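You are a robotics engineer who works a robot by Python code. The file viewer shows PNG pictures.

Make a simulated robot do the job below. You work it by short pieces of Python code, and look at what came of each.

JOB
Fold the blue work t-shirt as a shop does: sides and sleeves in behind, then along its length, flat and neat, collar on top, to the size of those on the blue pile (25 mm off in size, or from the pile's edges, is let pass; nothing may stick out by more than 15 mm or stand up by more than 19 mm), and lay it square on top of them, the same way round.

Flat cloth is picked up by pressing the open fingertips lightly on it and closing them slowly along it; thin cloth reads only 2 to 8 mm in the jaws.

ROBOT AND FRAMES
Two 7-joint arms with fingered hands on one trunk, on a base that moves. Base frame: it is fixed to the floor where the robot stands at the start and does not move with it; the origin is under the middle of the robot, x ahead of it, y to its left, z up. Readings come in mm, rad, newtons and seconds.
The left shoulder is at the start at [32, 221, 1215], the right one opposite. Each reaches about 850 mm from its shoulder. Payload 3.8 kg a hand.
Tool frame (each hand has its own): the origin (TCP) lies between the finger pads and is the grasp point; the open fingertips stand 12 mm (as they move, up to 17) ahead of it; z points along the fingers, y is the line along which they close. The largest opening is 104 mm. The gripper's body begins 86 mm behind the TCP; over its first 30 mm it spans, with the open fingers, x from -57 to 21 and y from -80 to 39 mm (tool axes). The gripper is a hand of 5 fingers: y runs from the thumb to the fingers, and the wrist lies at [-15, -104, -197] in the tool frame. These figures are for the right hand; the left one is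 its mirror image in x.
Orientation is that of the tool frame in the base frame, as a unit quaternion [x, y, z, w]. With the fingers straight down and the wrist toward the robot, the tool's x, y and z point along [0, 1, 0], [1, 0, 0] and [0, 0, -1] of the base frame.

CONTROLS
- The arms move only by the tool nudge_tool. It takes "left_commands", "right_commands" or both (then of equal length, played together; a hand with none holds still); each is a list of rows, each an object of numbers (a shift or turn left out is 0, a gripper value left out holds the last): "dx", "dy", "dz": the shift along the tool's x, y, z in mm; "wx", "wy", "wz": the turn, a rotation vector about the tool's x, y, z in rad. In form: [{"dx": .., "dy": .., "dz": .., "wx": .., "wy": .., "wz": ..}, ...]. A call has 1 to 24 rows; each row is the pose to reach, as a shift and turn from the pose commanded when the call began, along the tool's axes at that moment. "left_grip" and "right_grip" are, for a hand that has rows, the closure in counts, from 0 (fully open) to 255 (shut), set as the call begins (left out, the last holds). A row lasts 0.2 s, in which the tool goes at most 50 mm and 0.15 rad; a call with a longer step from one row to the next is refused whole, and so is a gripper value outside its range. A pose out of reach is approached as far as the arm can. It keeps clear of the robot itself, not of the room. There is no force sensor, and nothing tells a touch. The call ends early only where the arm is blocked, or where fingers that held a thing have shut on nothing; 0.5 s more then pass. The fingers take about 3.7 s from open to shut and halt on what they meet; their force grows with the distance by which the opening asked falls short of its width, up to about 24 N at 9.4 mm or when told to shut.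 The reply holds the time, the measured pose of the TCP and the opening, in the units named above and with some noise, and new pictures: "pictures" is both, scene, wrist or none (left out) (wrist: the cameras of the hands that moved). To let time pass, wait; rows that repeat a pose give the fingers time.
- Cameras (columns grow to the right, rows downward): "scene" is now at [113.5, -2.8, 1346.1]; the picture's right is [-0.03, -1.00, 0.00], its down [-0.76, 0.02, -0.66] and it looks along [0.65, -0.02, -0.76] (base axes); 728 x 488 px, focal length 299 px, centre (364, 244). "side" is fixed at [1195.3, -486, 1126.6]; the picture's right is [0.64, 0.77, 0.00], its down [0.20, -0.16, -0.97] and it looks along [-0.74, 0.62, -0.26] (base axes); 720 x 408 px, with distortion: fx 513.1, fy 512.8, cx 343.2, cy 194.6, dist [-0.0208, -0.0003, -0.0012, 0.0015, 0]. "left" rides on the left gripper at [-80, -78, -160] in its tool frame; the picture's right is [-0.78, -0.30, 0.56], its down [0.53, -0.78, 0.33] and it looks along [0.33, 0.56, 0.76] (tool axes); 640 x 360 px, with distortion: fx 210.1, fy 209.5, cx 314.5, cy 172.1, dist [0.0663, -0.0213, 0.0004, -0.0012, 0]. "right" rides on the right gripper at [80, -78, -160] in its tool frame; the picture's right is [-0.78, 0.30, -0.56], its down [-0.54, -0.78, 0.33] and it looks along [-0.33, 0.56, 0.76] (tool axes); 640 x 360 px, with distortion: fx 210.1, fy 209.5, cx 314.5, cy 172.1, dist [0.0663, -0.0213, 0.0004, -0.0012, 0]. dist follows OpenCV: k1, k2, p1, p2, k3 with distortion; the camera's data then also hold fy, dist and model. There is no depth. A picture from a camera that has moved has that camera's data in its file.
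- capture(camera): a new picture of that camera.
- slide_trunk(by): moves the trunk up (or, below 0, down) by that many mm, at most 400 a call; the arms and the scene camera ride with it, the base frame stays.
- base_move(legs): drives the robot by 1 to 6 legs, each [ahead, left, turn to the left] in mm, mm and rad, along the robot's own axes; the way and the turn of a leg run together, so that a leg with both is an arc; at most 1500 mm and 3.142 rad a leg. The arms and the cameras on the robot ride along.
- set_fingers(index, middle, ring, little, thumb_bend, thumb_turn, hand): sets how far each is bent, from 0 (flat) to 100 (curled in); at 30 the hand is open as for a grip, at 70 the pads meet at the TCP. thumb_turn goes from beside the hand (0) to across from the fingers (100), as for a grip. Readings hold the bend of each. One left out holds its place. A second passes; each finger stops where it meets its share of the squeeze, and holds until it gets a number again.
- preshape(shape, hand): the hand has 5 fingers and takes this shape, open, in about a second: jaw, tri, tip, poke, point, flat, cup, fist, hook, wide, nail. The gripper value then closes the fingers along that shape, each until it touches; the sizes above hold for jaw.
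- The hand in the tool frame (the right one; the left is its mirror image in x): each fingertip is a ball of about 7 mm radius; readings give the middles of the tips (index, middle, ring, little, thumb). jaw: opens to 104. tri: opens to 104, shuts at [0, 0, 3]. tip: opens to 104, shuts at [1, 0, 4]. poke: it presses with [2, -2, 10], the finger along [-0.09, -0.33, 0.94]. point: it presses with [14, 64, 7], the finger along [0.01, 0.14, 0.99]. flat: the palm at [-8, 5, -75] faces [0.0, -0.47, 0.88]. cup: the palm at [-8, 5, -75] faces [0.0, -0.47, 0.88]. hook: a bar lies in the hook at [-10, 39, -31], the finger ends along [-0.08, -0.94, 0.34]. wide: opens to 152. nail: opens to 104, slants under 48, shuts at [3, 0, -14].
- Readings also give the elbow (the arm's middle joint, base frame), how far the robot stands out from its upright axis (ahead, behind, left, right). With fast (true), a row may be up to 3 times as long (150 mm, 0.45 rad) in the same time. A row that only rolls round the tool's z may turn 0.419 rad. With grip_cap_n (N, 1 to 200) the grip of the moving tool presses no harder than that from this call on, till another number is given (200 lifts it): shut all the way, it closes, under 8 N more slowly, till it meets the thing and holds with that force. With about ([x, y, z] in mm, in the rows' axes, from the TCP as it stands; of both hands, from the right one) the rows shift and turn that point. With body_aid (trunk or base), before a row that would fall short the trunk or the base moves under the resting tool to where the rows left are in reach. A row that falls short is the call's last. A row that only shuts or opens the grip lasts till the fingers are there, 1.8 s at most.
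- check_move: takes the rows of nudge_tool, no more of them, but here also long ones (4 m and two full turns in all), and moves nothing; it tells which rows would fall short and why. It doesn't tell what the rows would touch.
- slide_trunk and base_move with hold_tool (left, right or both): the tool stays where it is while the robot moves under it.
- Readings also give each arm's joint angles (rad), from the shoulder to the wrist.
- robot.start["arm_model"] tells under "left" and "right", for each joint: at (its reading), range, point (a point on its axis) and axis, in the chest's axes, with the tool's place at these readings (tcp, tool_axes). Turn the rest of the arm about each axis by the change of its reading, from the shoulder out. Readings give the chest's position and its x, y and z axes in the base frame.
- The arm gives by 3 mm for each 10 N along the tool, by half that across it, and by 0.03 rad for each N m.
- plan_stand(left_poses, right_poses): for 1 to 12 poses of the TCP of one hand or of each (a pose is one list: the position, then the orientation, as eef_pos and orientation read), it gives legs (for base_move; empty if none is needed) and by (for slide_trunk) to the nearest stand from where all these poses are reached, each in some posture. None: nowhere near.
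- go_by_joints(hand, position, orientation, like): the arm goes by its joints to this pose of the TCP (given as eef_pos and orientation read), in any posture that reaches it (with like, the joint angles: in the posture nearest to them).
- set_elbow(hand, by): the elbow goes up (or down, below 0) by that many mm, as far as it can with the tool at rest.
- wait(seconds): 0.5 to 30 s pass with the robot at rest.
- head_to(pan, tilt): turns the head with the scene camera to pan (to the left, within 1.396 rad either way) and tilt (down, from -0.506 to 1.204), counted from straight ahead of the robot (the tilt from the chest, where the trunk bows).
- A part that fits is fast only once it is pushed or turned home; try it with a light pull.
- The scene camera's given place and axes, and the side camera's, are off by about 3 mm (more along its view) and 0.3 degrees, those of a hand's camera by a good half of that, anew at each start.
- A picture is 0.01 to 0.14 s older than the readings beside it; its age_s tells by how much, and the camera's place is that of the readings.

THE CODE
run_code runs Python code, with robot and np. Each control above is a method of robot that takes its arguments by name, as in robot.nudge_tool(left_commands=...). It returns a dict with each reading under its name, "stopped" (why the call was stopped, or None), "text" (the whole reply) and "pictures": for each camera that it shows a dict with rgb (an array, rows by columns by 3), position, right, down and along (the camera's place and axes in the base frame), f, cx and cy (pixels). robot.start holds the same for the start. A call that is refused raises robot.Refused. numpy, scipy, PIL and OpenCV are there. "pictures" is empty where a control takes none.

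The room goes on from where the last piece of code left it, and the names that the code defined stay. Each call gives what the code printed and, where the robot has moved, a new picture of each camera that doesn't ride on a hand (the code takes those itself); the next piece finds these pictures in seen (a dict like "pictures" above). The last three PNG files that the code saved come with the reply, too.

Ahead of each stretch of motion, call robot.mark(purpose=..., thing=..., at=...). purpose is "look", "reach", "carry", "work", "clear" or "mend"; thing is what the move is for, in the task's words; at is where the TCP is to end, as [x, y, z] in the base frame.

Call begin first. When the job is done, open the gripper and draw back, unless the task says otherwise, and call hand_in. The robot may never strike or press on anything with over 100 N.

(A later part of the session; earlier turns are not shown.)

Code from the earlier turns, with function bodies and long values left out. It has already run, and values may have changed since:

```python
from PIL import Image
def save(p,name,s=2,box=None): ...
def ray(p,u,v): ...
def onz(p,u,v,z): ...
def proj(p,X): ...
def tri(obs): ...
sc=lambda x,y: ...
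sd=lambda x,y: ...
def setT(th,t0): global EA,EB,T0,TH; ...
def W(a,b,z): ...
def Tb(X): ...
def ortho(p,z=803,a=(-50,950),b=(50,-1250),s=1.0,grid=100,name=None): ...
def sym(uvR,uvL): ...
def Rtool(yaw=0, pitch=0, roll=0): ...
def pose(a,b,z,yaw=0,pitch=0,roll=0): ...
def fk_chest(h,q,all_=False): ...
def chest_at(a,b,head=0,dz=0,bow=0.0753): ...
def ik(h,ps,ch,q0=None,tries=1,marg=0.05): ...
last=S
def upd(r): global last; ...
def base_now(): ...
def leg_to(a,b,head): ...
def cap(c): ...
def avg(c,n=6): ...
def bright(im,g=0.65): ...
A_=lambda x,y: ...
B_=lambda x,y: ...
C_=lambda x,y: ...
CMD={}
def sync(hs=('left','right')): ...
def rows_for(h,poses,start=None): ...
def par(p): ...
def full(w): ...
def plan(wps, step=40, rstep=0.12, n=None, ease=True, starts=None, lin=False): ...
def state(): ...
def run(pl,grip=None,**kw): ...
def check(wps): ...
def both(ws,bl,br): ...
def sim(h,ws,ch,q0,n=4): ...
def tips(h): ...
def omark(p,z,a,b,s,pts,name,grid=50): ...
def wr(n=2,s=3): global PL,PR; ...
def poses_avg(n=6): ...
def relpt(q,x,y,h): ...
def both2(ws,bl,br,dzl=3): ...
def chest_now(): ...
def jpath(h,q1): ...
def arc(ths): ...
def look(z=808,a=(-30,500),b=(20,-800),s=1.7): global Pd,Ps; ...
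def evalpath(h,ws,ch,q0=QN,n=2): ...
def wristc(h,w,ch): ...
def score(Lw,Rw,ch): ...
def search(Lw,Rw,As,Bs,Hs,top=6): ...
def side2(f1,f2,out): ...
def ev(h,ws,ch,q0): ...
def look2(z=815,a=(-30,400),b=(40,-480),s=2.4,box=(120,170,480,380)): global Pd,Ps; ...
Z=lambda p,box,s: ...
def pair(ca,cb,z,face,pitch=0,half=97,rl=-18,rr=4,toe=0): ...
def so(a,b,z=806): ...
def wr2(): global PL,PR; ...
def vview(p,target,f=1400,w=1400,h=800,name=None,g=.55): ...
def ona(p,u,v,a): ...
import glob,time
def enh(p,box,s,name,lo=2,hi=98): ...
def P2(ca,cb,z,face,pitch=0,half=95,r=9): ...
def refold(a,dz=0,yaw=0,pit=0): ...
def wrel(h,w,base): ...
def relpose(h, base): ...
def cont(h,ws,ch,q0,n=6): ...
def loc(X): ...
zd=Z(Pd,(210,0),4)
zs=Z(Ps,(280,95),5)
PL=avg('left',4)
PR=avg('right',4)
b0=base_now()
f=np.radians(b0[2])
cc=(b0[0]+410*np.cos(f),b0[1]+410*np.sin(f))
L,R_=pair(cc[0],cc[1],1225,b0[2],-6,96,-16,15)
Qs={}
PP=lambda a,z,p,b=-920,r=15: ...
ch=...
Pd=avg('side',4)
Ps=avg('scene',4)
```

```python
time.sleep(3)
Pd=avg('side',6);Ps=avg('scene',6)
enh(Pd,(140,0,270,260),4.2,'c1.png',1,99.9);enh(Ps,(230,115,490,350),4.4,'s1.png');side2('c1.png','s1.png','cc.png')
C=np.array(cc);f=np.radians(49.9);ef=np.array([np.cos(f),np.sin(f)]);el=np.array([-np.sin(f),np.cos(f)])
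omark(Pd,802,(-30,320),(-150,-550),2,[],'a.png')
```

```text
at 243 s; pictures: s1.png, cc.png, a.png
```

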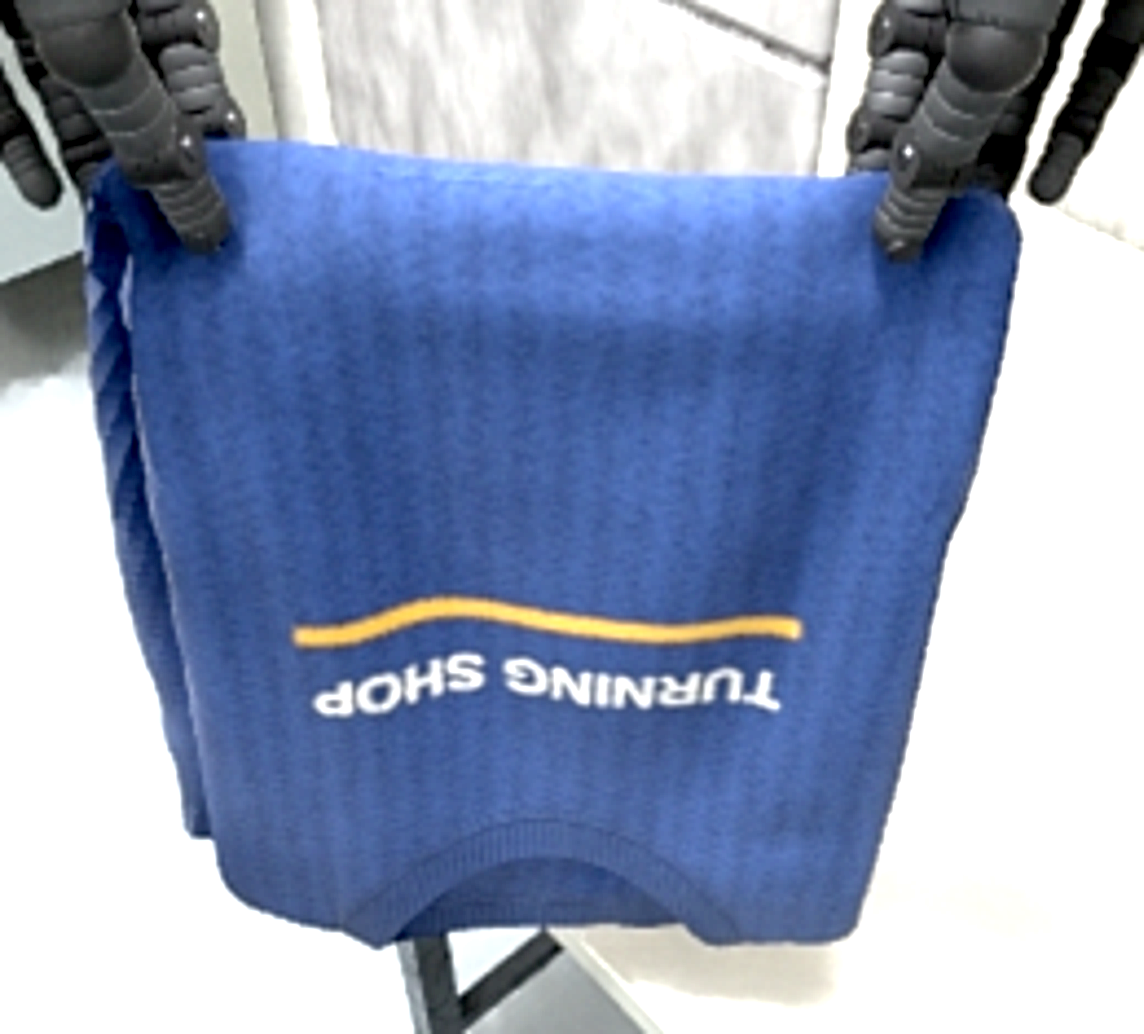

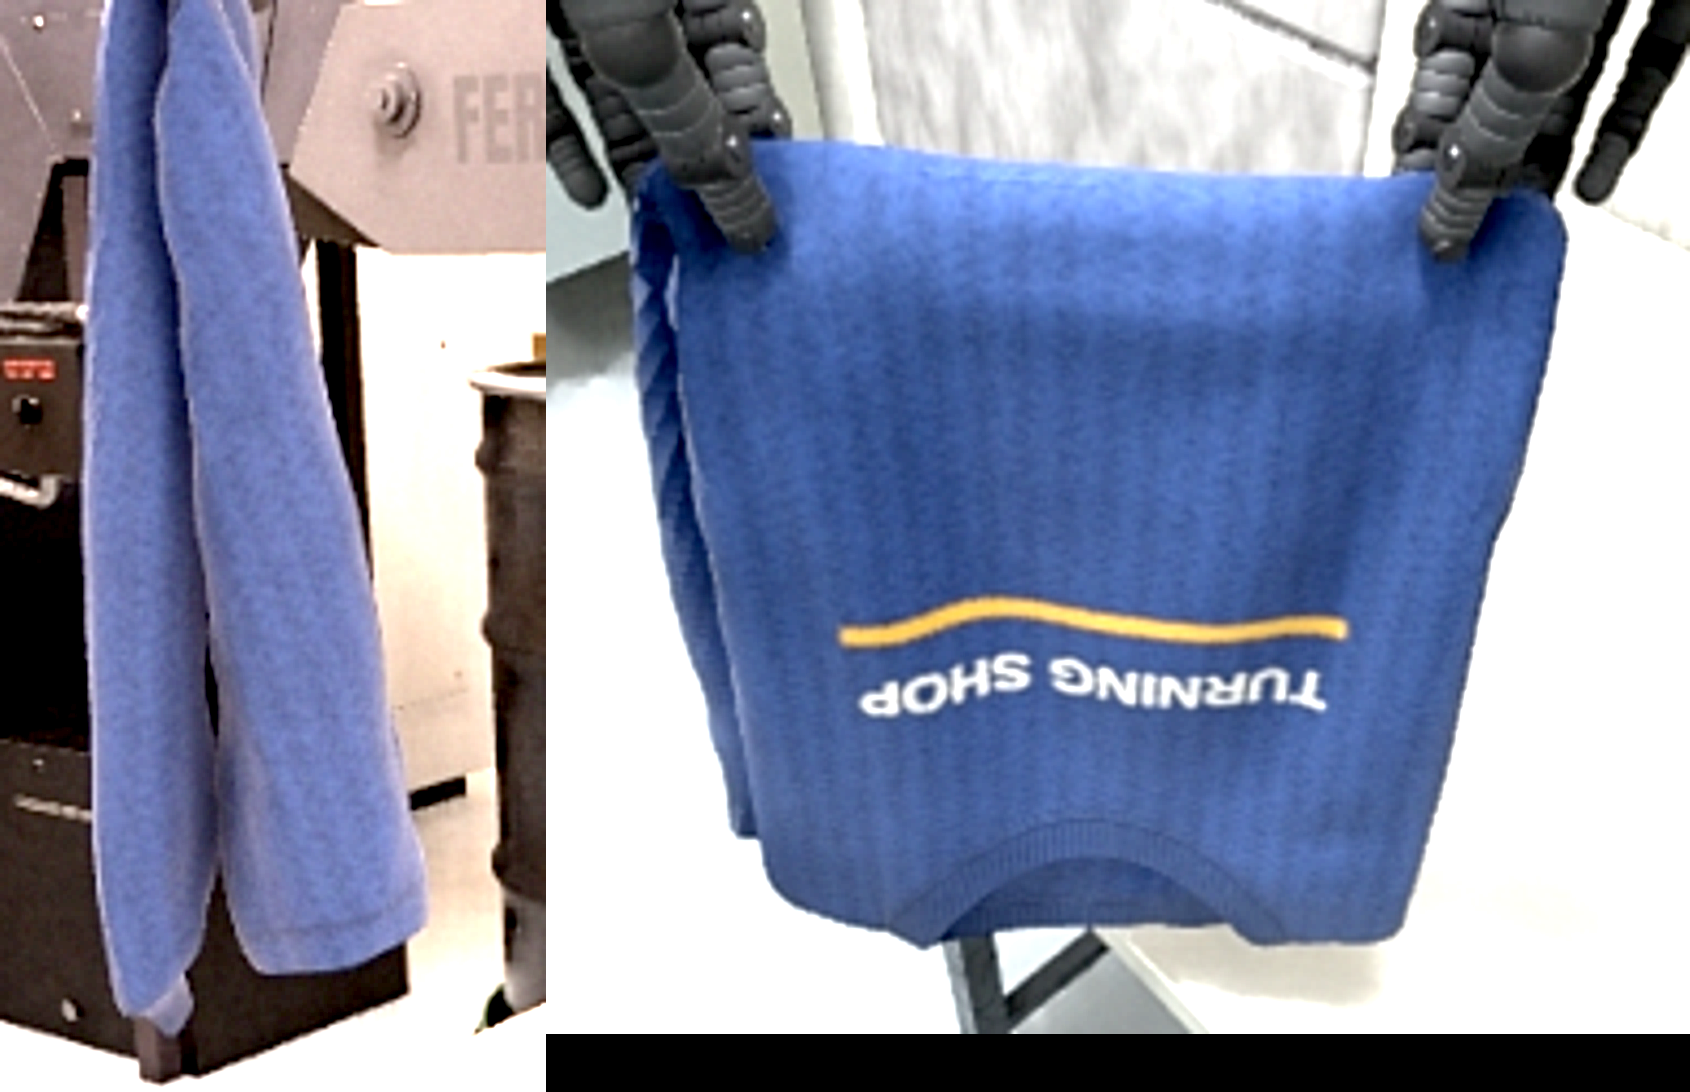

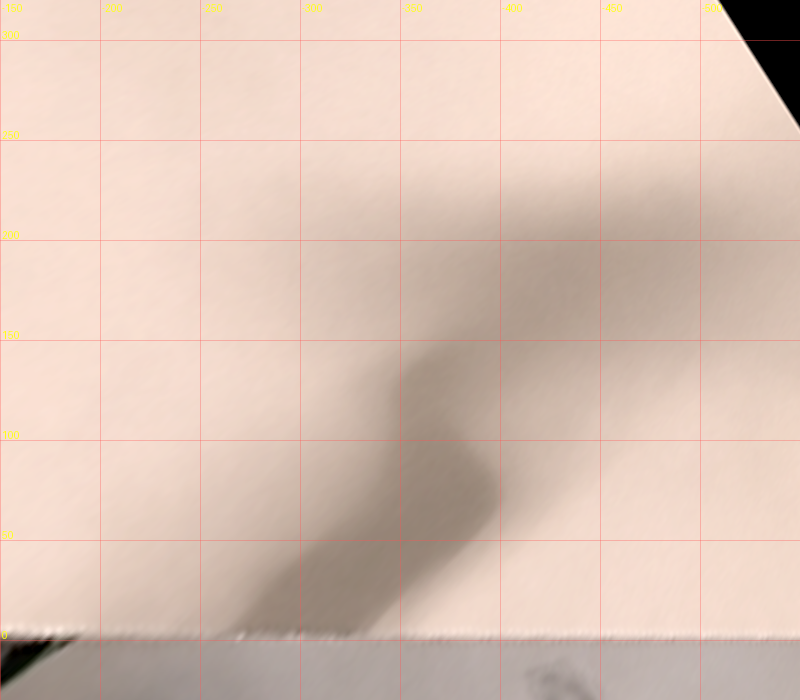

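```python
r=upd(robot.base_move(legs=[leg_to(-475,-920,0)]));sync();state()
time.sleep(2)
Ps=avg('scene',4);save(bright(Ps['rgb'],.65),'s.png',2)
PL=avg('left',6);PR=avg('right',6)
omark(PL,832,(-50,550),(-680,-1180),1.6,[],'o1.png');omark(PR,832,(-50,550),(-680,-1180),1.6,[],'o2.png');side2('o1.png','o2.png','o.png')
```

```text
left meas [ -64.  -831.4 1226.    -0.5   -6.   -16. ] cmd [ -64.  -831.4 1226.    -0.5   -6.   -16. ] gap 0.0 q [ 1.26  0.78 -0.73  2.16  1.23 -1.78  1.23] elbow [-239. -512. 1227.]
right meas [  -67.5 -1022.6  1225.5    -0.7    -5.7    14.7] cmd [  -67.5 -1022.6  1225.5    -0.7    -5.7    14.7] gap 0.0 q [ 1.29  0.78 -0.76  2.17  1.23 -1.78  1.24] elbow [ -244. -1338.  1232.]
base [-477.8 -921.8   -0.2] chest z 1279.8 clock 246.9
at 249 s; pictures: scene, side, o1.png, o2.png, o.png
```

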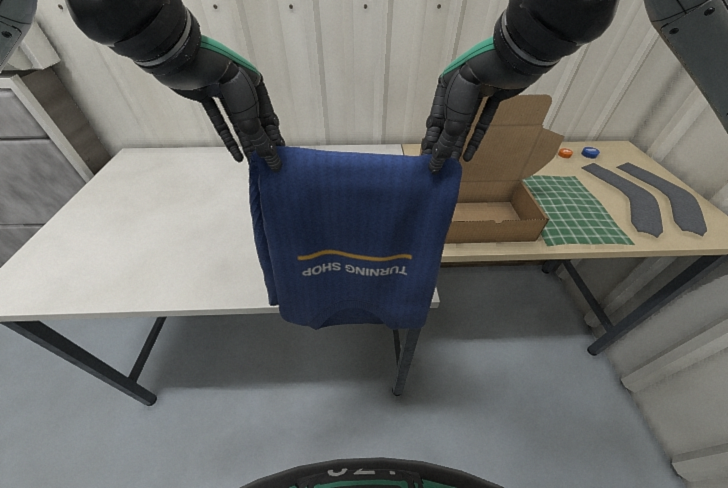

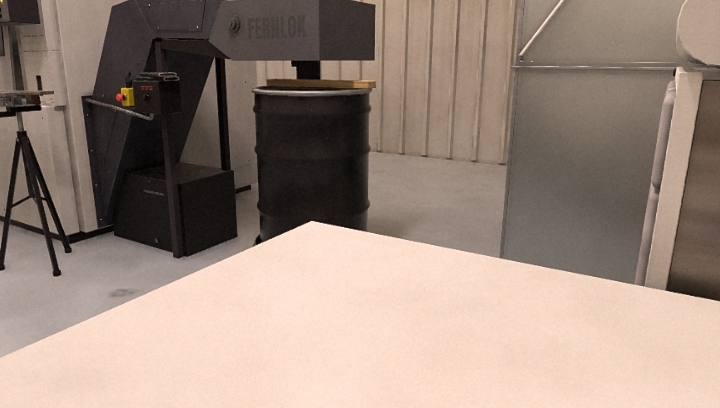

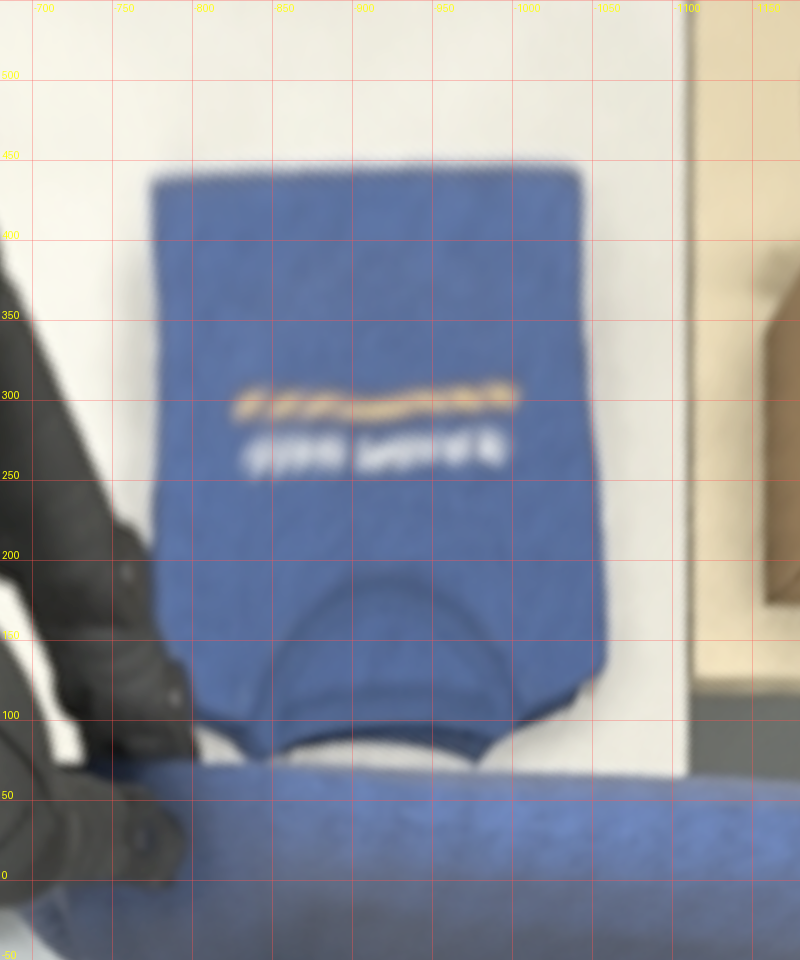

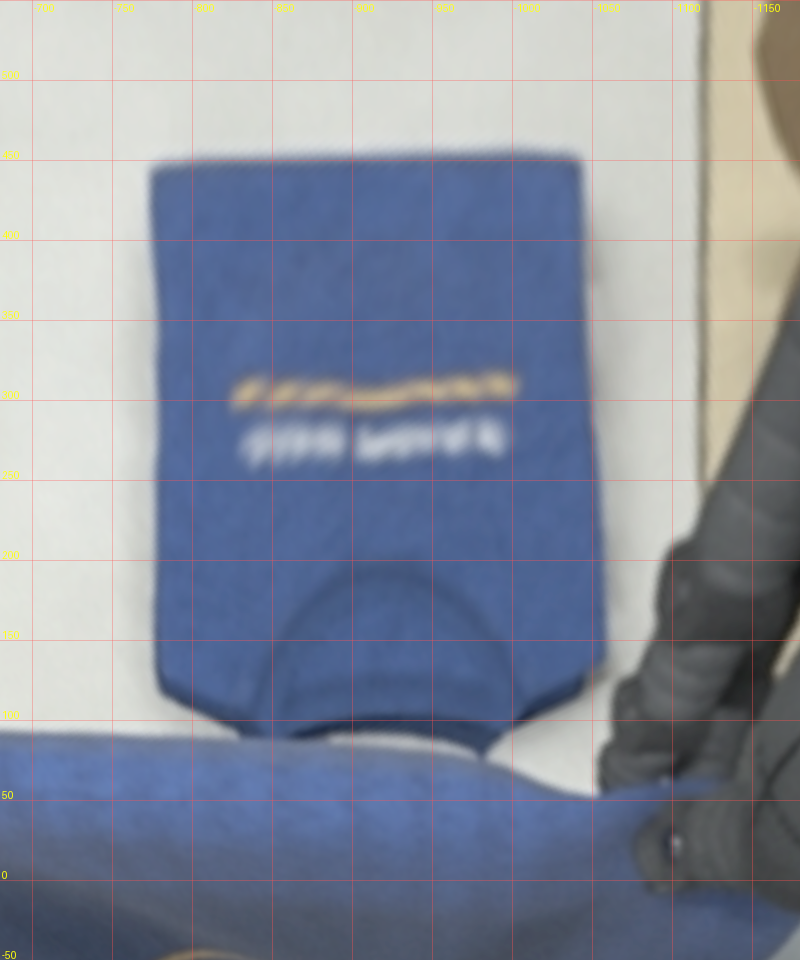

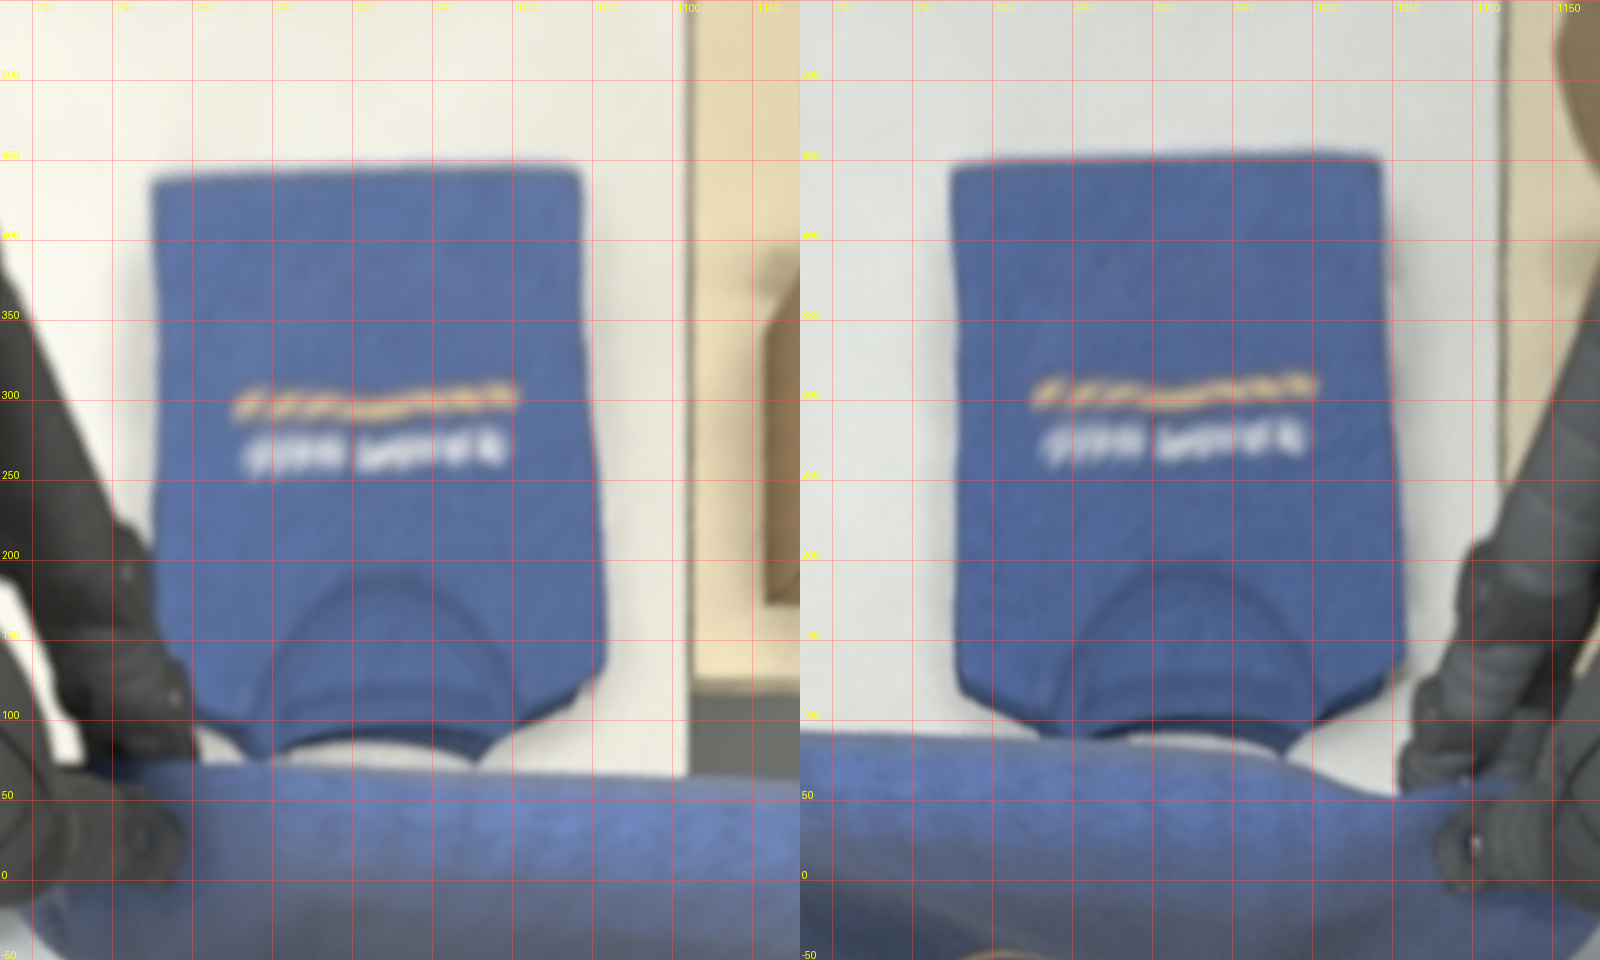

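```python
r=upd(robot.slide_trunk(by=-90));sync()
PP=lambda a,z,p,b=-916,r=15,face=1.0: pair(a,b,z,face,p,96,-r-1,r)
seq=[PP(-64,1020,-22,-921),PP(-58,915,-38,-918),PP(-30,878,-42,-917)]
wl=[s[0] for s in seq];wr_=[s[1] for s in seq]
check({'left':wl,'right':wr_})
r=run(plan({'left':wl,'right':wr_},step=24,rstep=0.1));state()
Ps=avg('scene',6);save(bright(Ps['rgb'],.65),'s.png',2)
PL=avg('left',4);PR=avg('right',4)
im=Image.new('RGB',(1280,1440));im.paste(Image.fromarray(bright(PL['rgb'],.65)).resize((1280,720),Image.LANCZOS),(0,0));im.paste(Image.fromarray(bright(PR['rgb'],.65)).resize((1280,720),Image.LANCZOS),(0,720));im.save('lr.png')
omark(Ps,832,(-50,550),(-680,-1180),1.8,[],'a.png')
```

```text
every row is in reach
left fingertips at the last pose, as now bent (base frame): [[595.0, -675.0, 873.0], [588.0, -666.0, 869.0], [578.0, -646.0, 870.0], [579.0, -627.0, 876.0], [582.0, -675.0, 882.0]]
right fingertips at the last pose, as now bent (base frame): [[650.0, -844.0, 874.0], [654.0, -859.0, 868.0], [658.0, -878.0, 870.0], [668.0, -892.0, 877.0], [641.0, -856.0, 883.0]]
left meas [ -31.7 -821.3  876.7    1.   -41.9  -16. ] cmd [ -31.7 -821.   878.     1.   -42.   -16. ] gap 0.0 q [ 0.96  0.66 -0.92  1.66  1.23 -1.64  0.99] elbow [-239. -544. 1038.]
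right meas [  -29.9 -1013.5   877.1     1.3   -41.8    15.2] cmd [  -28.3 -1013.    878.      1.    -42.     15. ] gap 0.0 q [ 1.04  0.62 -1.01  1.61  1.26 -1.62  0.97] elbow [ -228. -1295.  1049.]
base [-477.7 -921.7   -0.2] chest z 1189.7 clock 255.1
at 257 s; pictures: scene, side, s.png, lr.png, a.png
```

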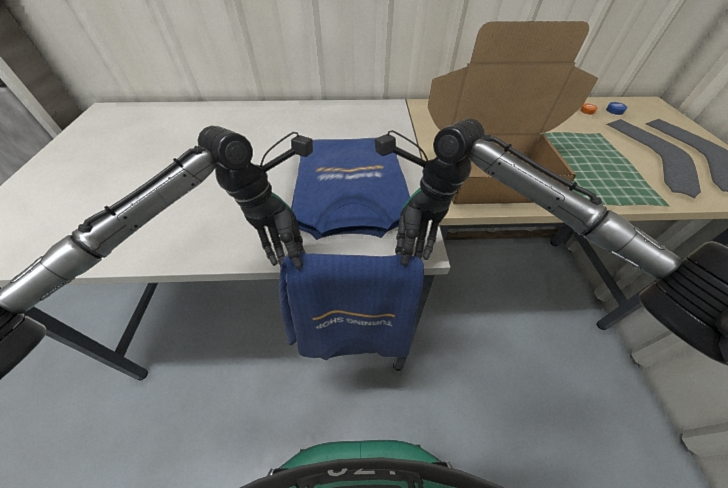

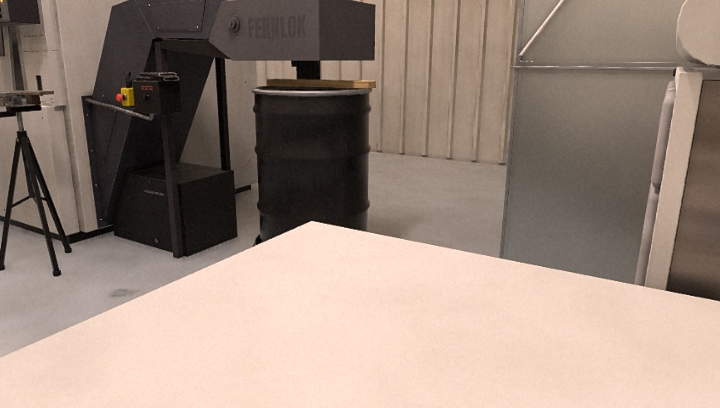

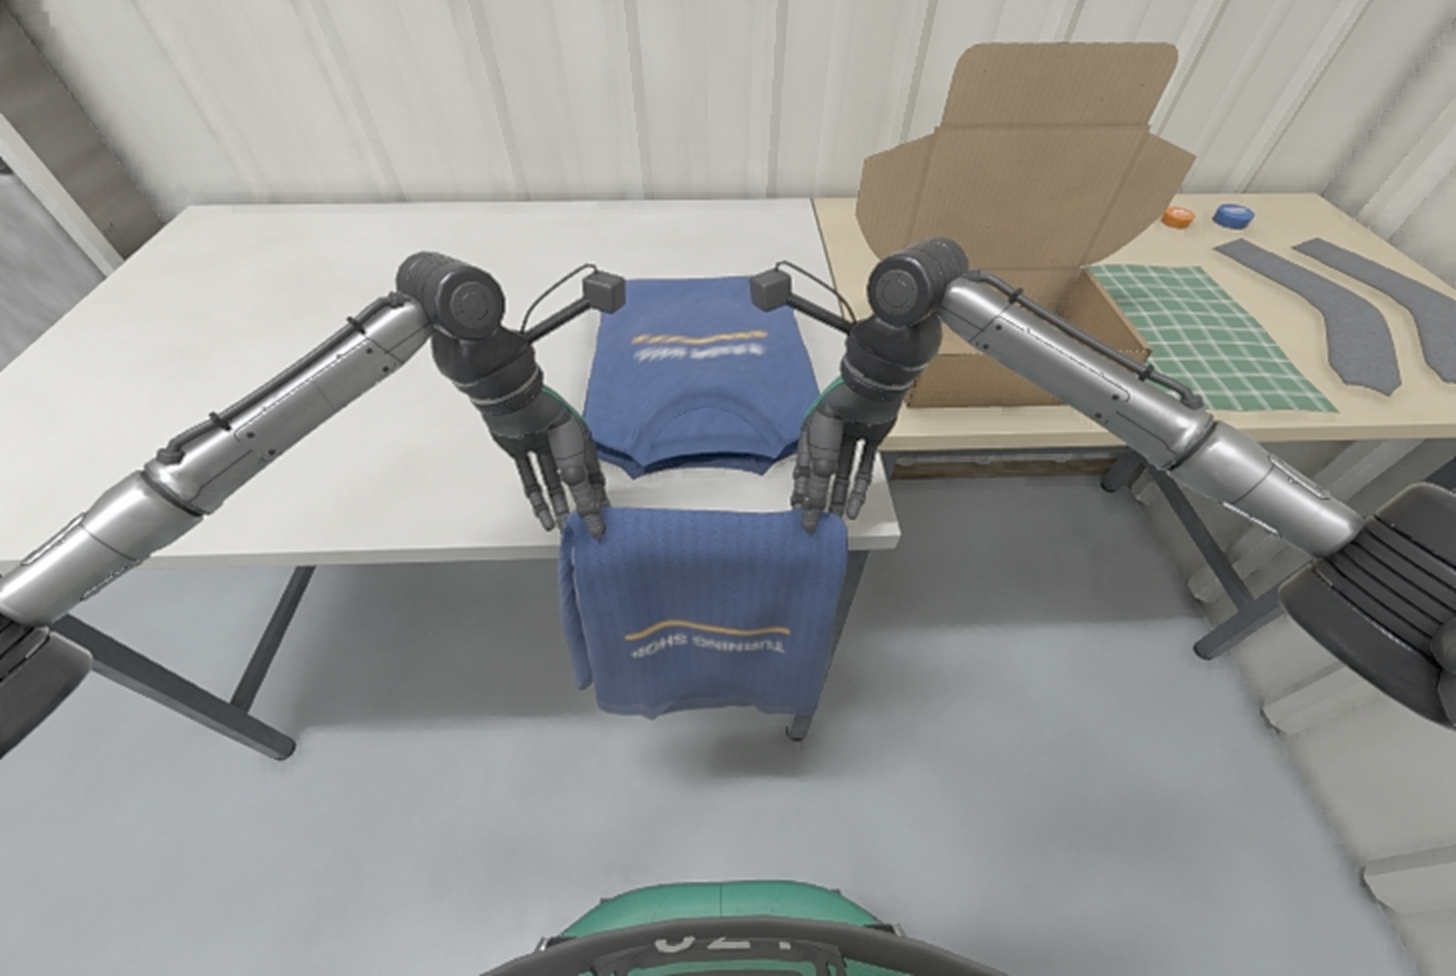

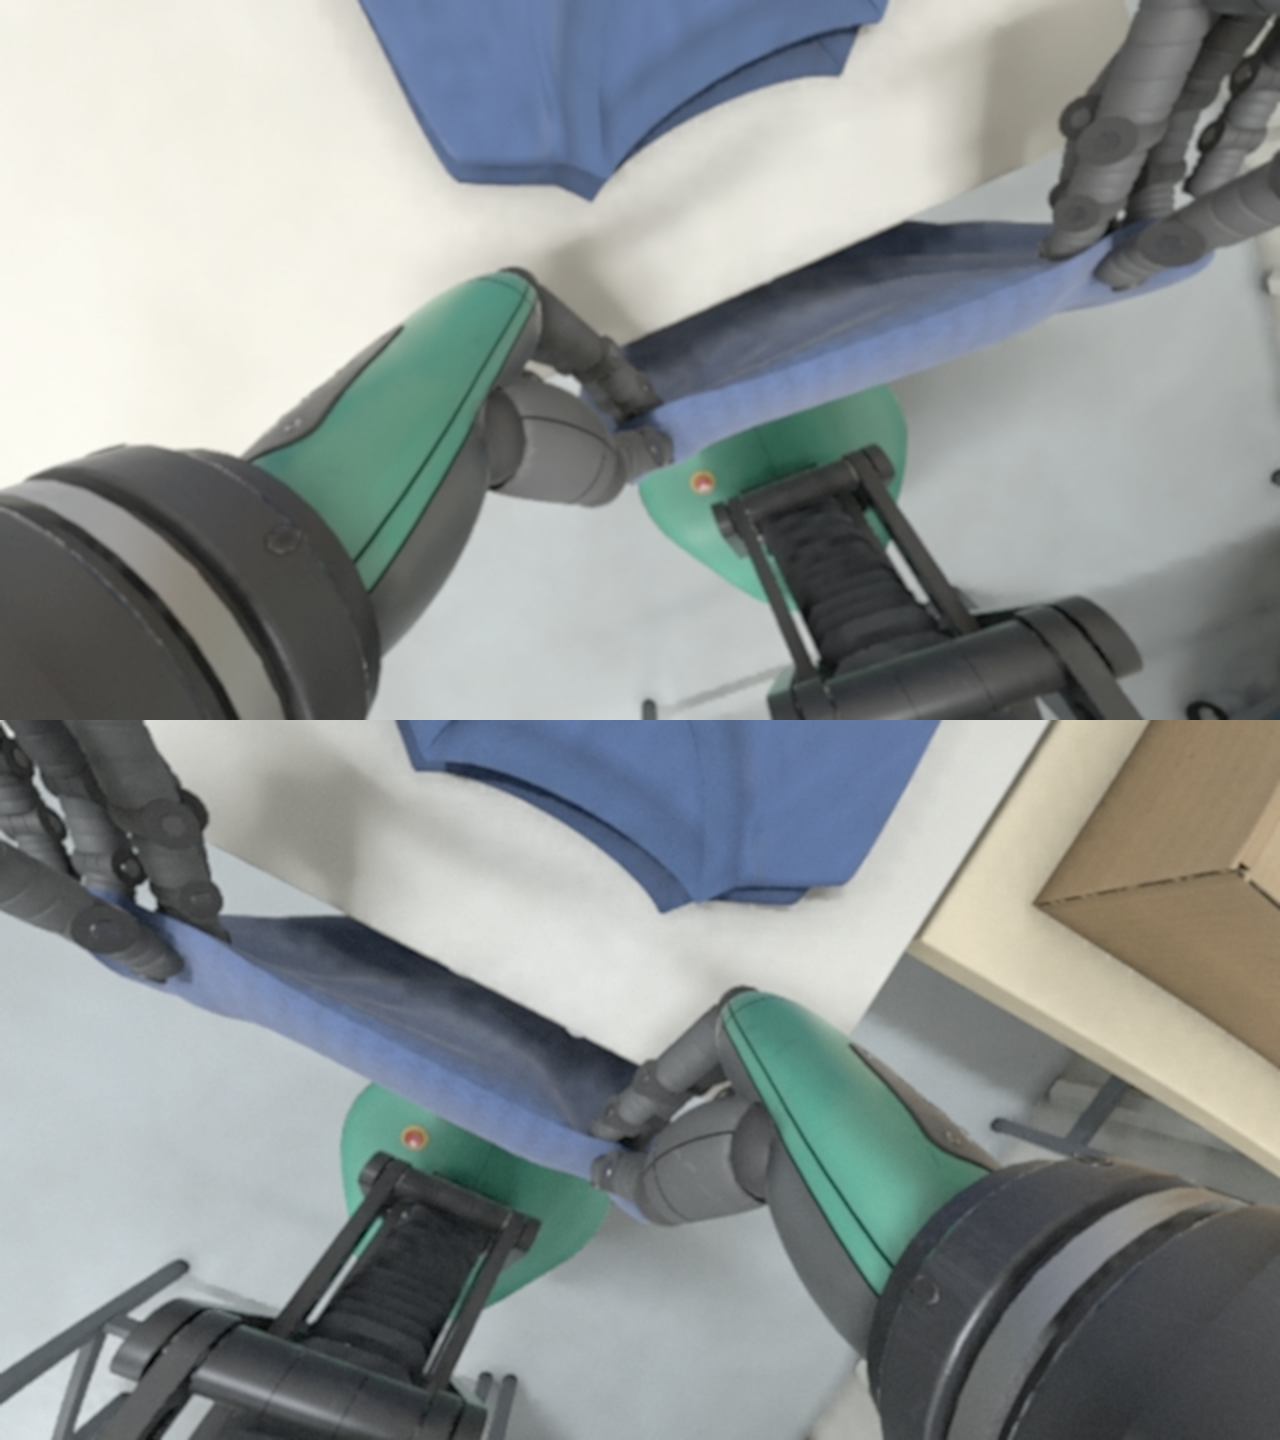

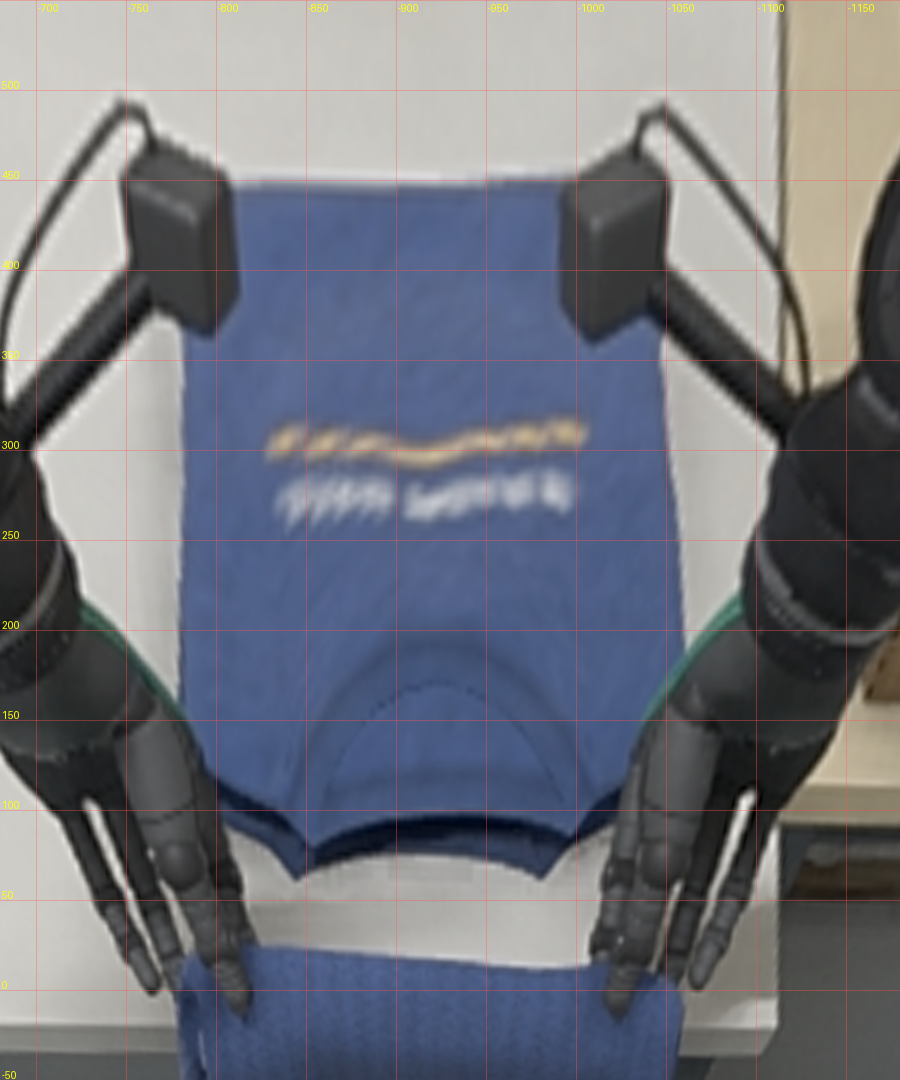

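```python
zl=Z(PL,(0,0),2);zr=Z(PR,(0,0),2);zs=Z(Ps,(0,0),2)
def T3(nm,o):
    X,res=tri(o);print(nm,Tb(X).round(1),[r.tolist() for r in res]);return X
T3('top neckL',[zl(602,175),zr(445,762-720),zs(641,464)])
T3('top neckR',[zl(880,22),zr(697,903-720),zs(772,459)])
T3('low neckL',[zl(592,199),zr(415,770-720),zs(636,477)])
T3('low neckR',[zl(842,75),zr(663,912-720),zs(760,475)])
T3('box front-left top',[zr(1035,905-720),zs(918,356)])
T3('box front-left bottom',[zr(1243,868-720),zs(910,405)])
for nm,x,y in [('box FL bottom',910,405),('box FR bottom',1140,403)]: print(nm,Tb(onz(*zs(x,y),803)).round())
for z in (870,885): print('hinge R',Tb(onz(*zs(1087,268),z)).round(),'front top R',Tb(onz(*zs(1150,352),z)).round())
for a in (380,450,520): print(a,[ona(*zs(x,y),a).round() for x,y in [(856,205),(863,160),(940,127),(972,44),(875,250)]])
PsA=Ps;PRA=PR;PLA=PL
```

```text
top neckL [  90.8 -852.7  817.7] [[-0.7, -3.4], [-4.8, -1.9], [1.4, 1.4]]
top neckR [  89.5 -997.1  828.2] [[-2.1, -0.2], [-2.1, 1.5], [1.1, -0.7]]
low neckL [  81.4 -842.6  811.1] [[0.5, -1.8], [-0.5, 1.1], [-0.6, 0.1]]
low neckR [  80.4 -983.9  811.5] [[-1.7, -1.4], [-2.2, 1.7], [1.1, -0.5]]
box front-left top [  147.7 -1134.9   895.5] [[44.7, -0.9], [-8.9, 8.2]]
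box front-left bottom [  153.7 -1155.2   882.1] [[-55.4, 26.1], [2.2, -13.5]]
box FL bottom [  195. -1179.   803.]
box FR bottom [  188. -1470.   803.]
hinge R [  390. -1457.   870.] front top R [  204. -1454.   870.]
hinge R [  365. -1439.   885.] front top R [  186. -1436.   885.]
380 [array([  380., -1116.,   968.]), array([  380., -1115.,  1020.]), array([  380., -1197.,  1054.]), array([  380., -1208.,  1132.]), array([  380., -1151.,   908.])]
450 [array([  450., -1134.,   934.]), array([  450., -1133.,   992.]), array([  450., -1222.,  1029.]), array([  450., -1235.,  1114.]), array([  450., -1172.,   869.])]
520 [array([  520., -1152.,   901.]), array([  520., -1151.,   964.]), array([  520., -1248.,  1004.]), array([  520., -1262.,  1096.]), array([  520., -1194.,   830.])]
at 257 s; pictures: none, as the robot has not moved
```

```python
seq=[PP(30,866,-44,-917),PP(135,878,-38,-917)]
wl=[s[0] for s in seq];wr_=[s[1] for s in seq]
check({'left':wl,'right':wr_})
r=run(plan({'left':wl,'right':wr_},step=16));state()
Ps=avg('scene',6);enh(Ps,(250,120,460,370),5,'s.png')
PL=avg('left',4);PR=avg('right',4)
im=Image.new('RGB',(1280,1440));im.paste(Image.fromarray(bright(PL['rgb'],.65)).resize((1280,720),Image.LANCZOS),(0,0));im.paste(Image.fromarray(bright(PR['rgb'],.65)).resize((1280,720),Image.LANCZOS),(0,720));im.save('lr.png')
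```

```text
every row is in reach
left fingertips at the last pose, as now bent (base frame): [[753.0, -624.0, 873.0], [745.0, -615.0, 869.0], [735.0, -595.0, 870.0], [736.0, -576.0, 876.0], [739.0, -625.0, 882.0]]
right fingertips at the last pose, as now bent (base frame): [[807.0, -793.0, 875.0], [811.0, -808.0, 869.0], [815.0, -826.0, 869.0], [825.0, -841.0, 877.0], [798.0, -805.0, 882.0]]
left meas [ 133.2 -821.4  877.2    1.1  -37.8  -15.8] cmd [ 133.3 -821.   878.     1.   -38.   -16. ] gap 0.0 q [ 1.32  0.19 -0.95  0.61  1.14 -1.5   0.5 ] elbow [-157. -672. 1102.]
right meas [  135.  -1013.    876.4     1.    -38.3    15. ] cmd [  136.7 -1013.    878.      1.    -38.     15. ] gap 0.0 q [ 1.41  0.05 -1.02  0.36  1.18 -1.46  0.38] elbow [ -152. -1135.  1126.]
base [-477.7 -921.7   -0.2] chest z 1189.6 clock 259.7
at 268 s; pictures: scene, side, s.png, lr.png
```

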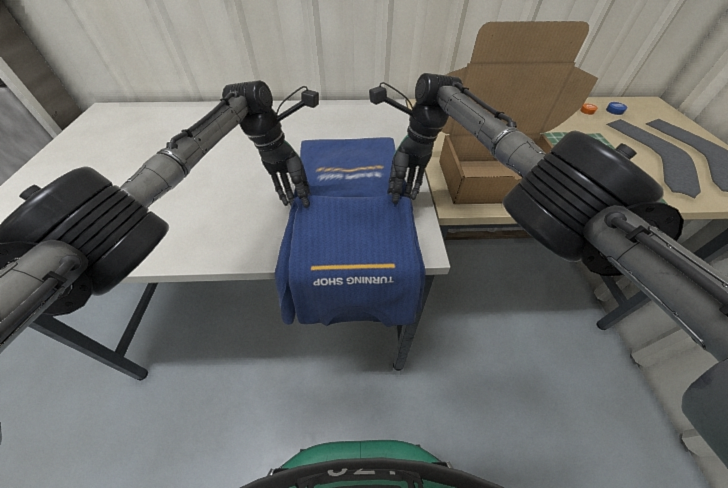

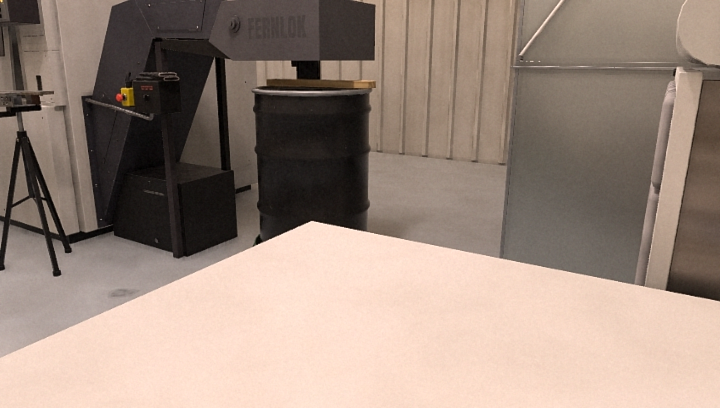

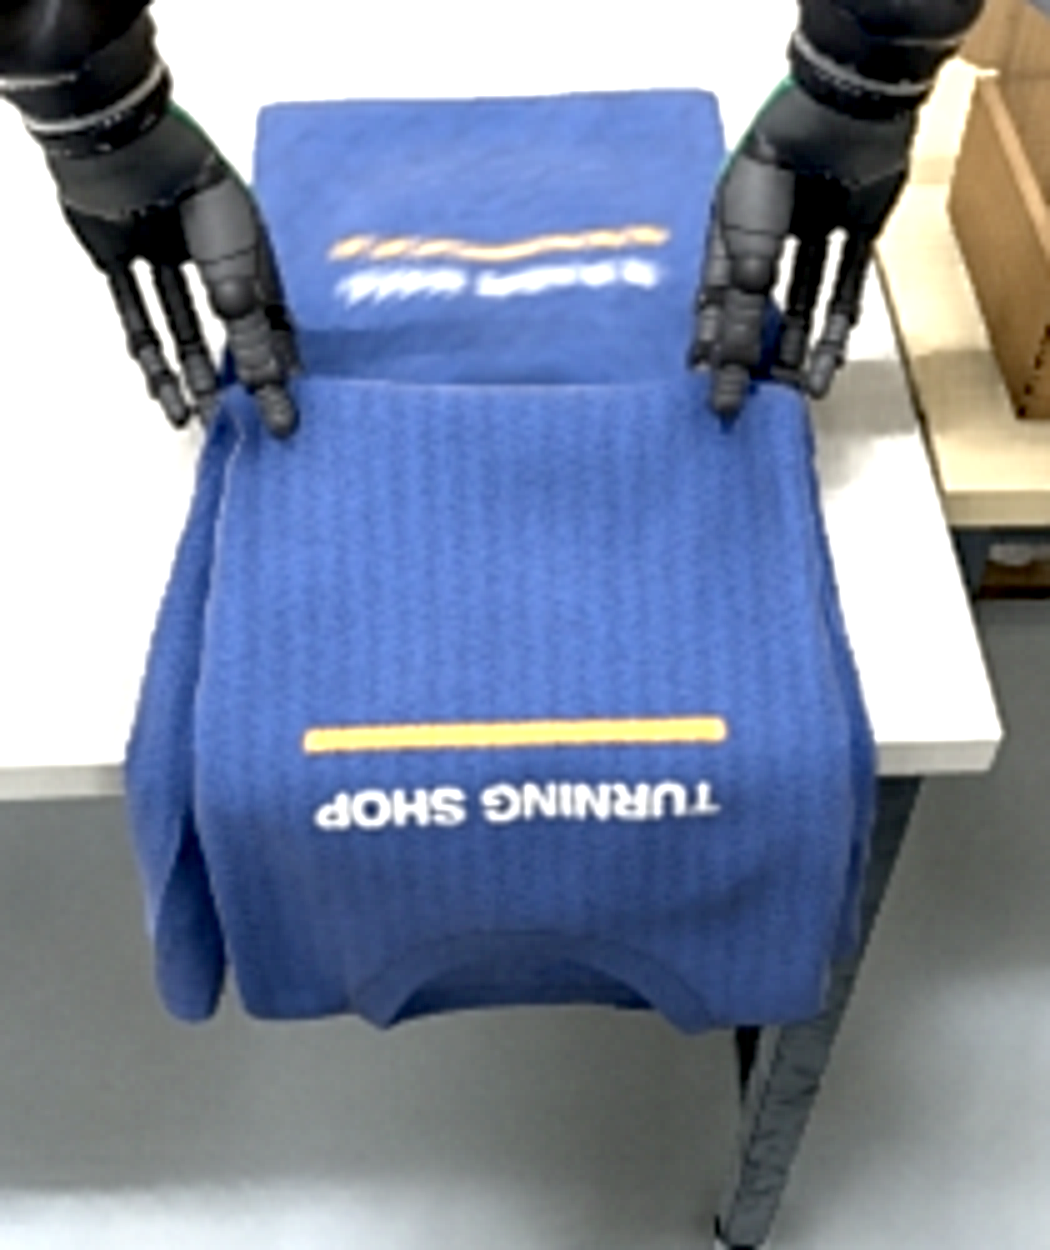

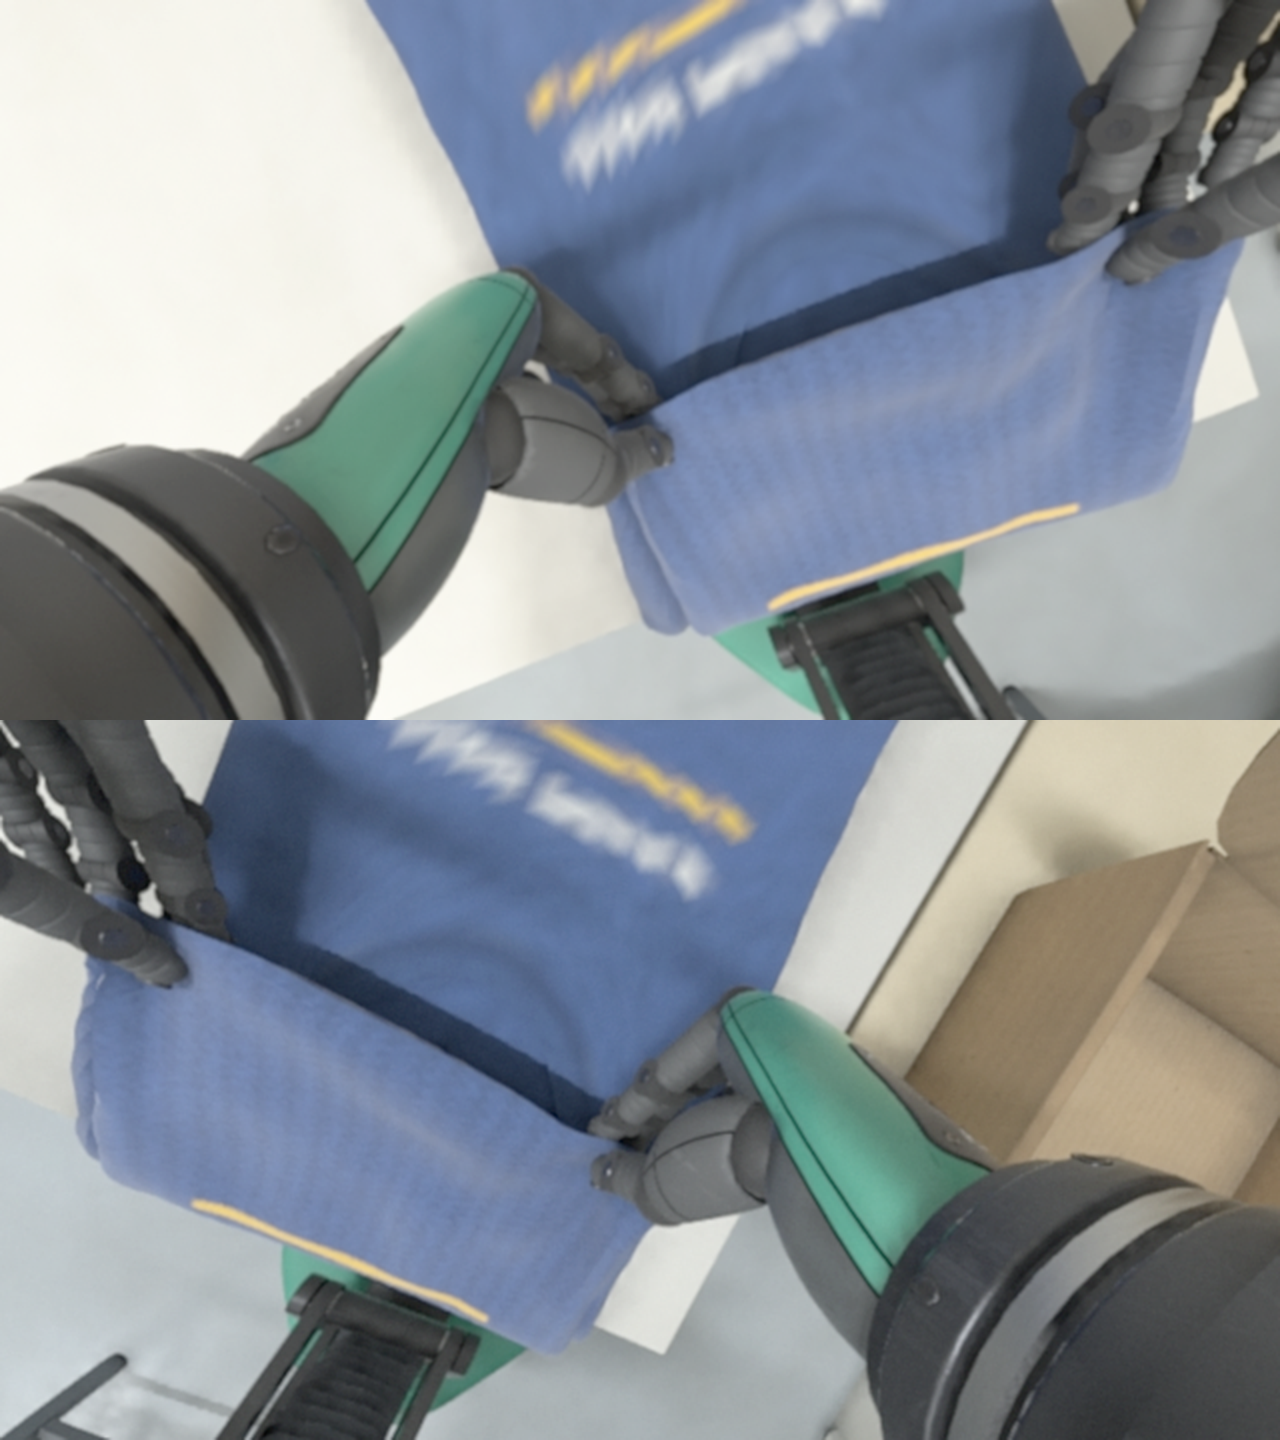

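```python
Ps0=Ps
r=upd(robot.base_move(legs=[[100,0,0]]));sync();state()
Ps=avg('scene',6)
omark(Ps0,830,(-80,520),(-700,-1140),1.7,[],'o1.png');omark(Ps,830,(-80,520),(-700,-1140),1.7,[],'o2.png');side2('o1.png','o2.png','o.png')
enh(Ps,(235,140,475,400),4.6,'s.png')
```

```text
left meas [ 233.9 -822.3  875.8    1.3  -37.8  -15.9] cmd [ 233.9 -822.3  875.8    1.3  -37.8  -15.9] gap 0.0 q [ 1.32  0.19 -0.95  0.61  1.14 -1.5   0.5 ] elbow [ -57. -673. 1102.]
right meas [  235.4 -1014.1   875.9     0.9   -38.1    14.7] cmd [  235.4 -1014.1   875.9     0.9   -38.1    14.7] gap 0.0 q [ 1.4   0.07 -1.02  0.4   1.18 -1.47  0.39] elbow [  -53. -1141.  1122.]
base [-377.  -923.5   -0.6] chest z 1189.4 clock 274.7
at 276 s; pictures: scene, side, o2.png, o.png, s.png
```

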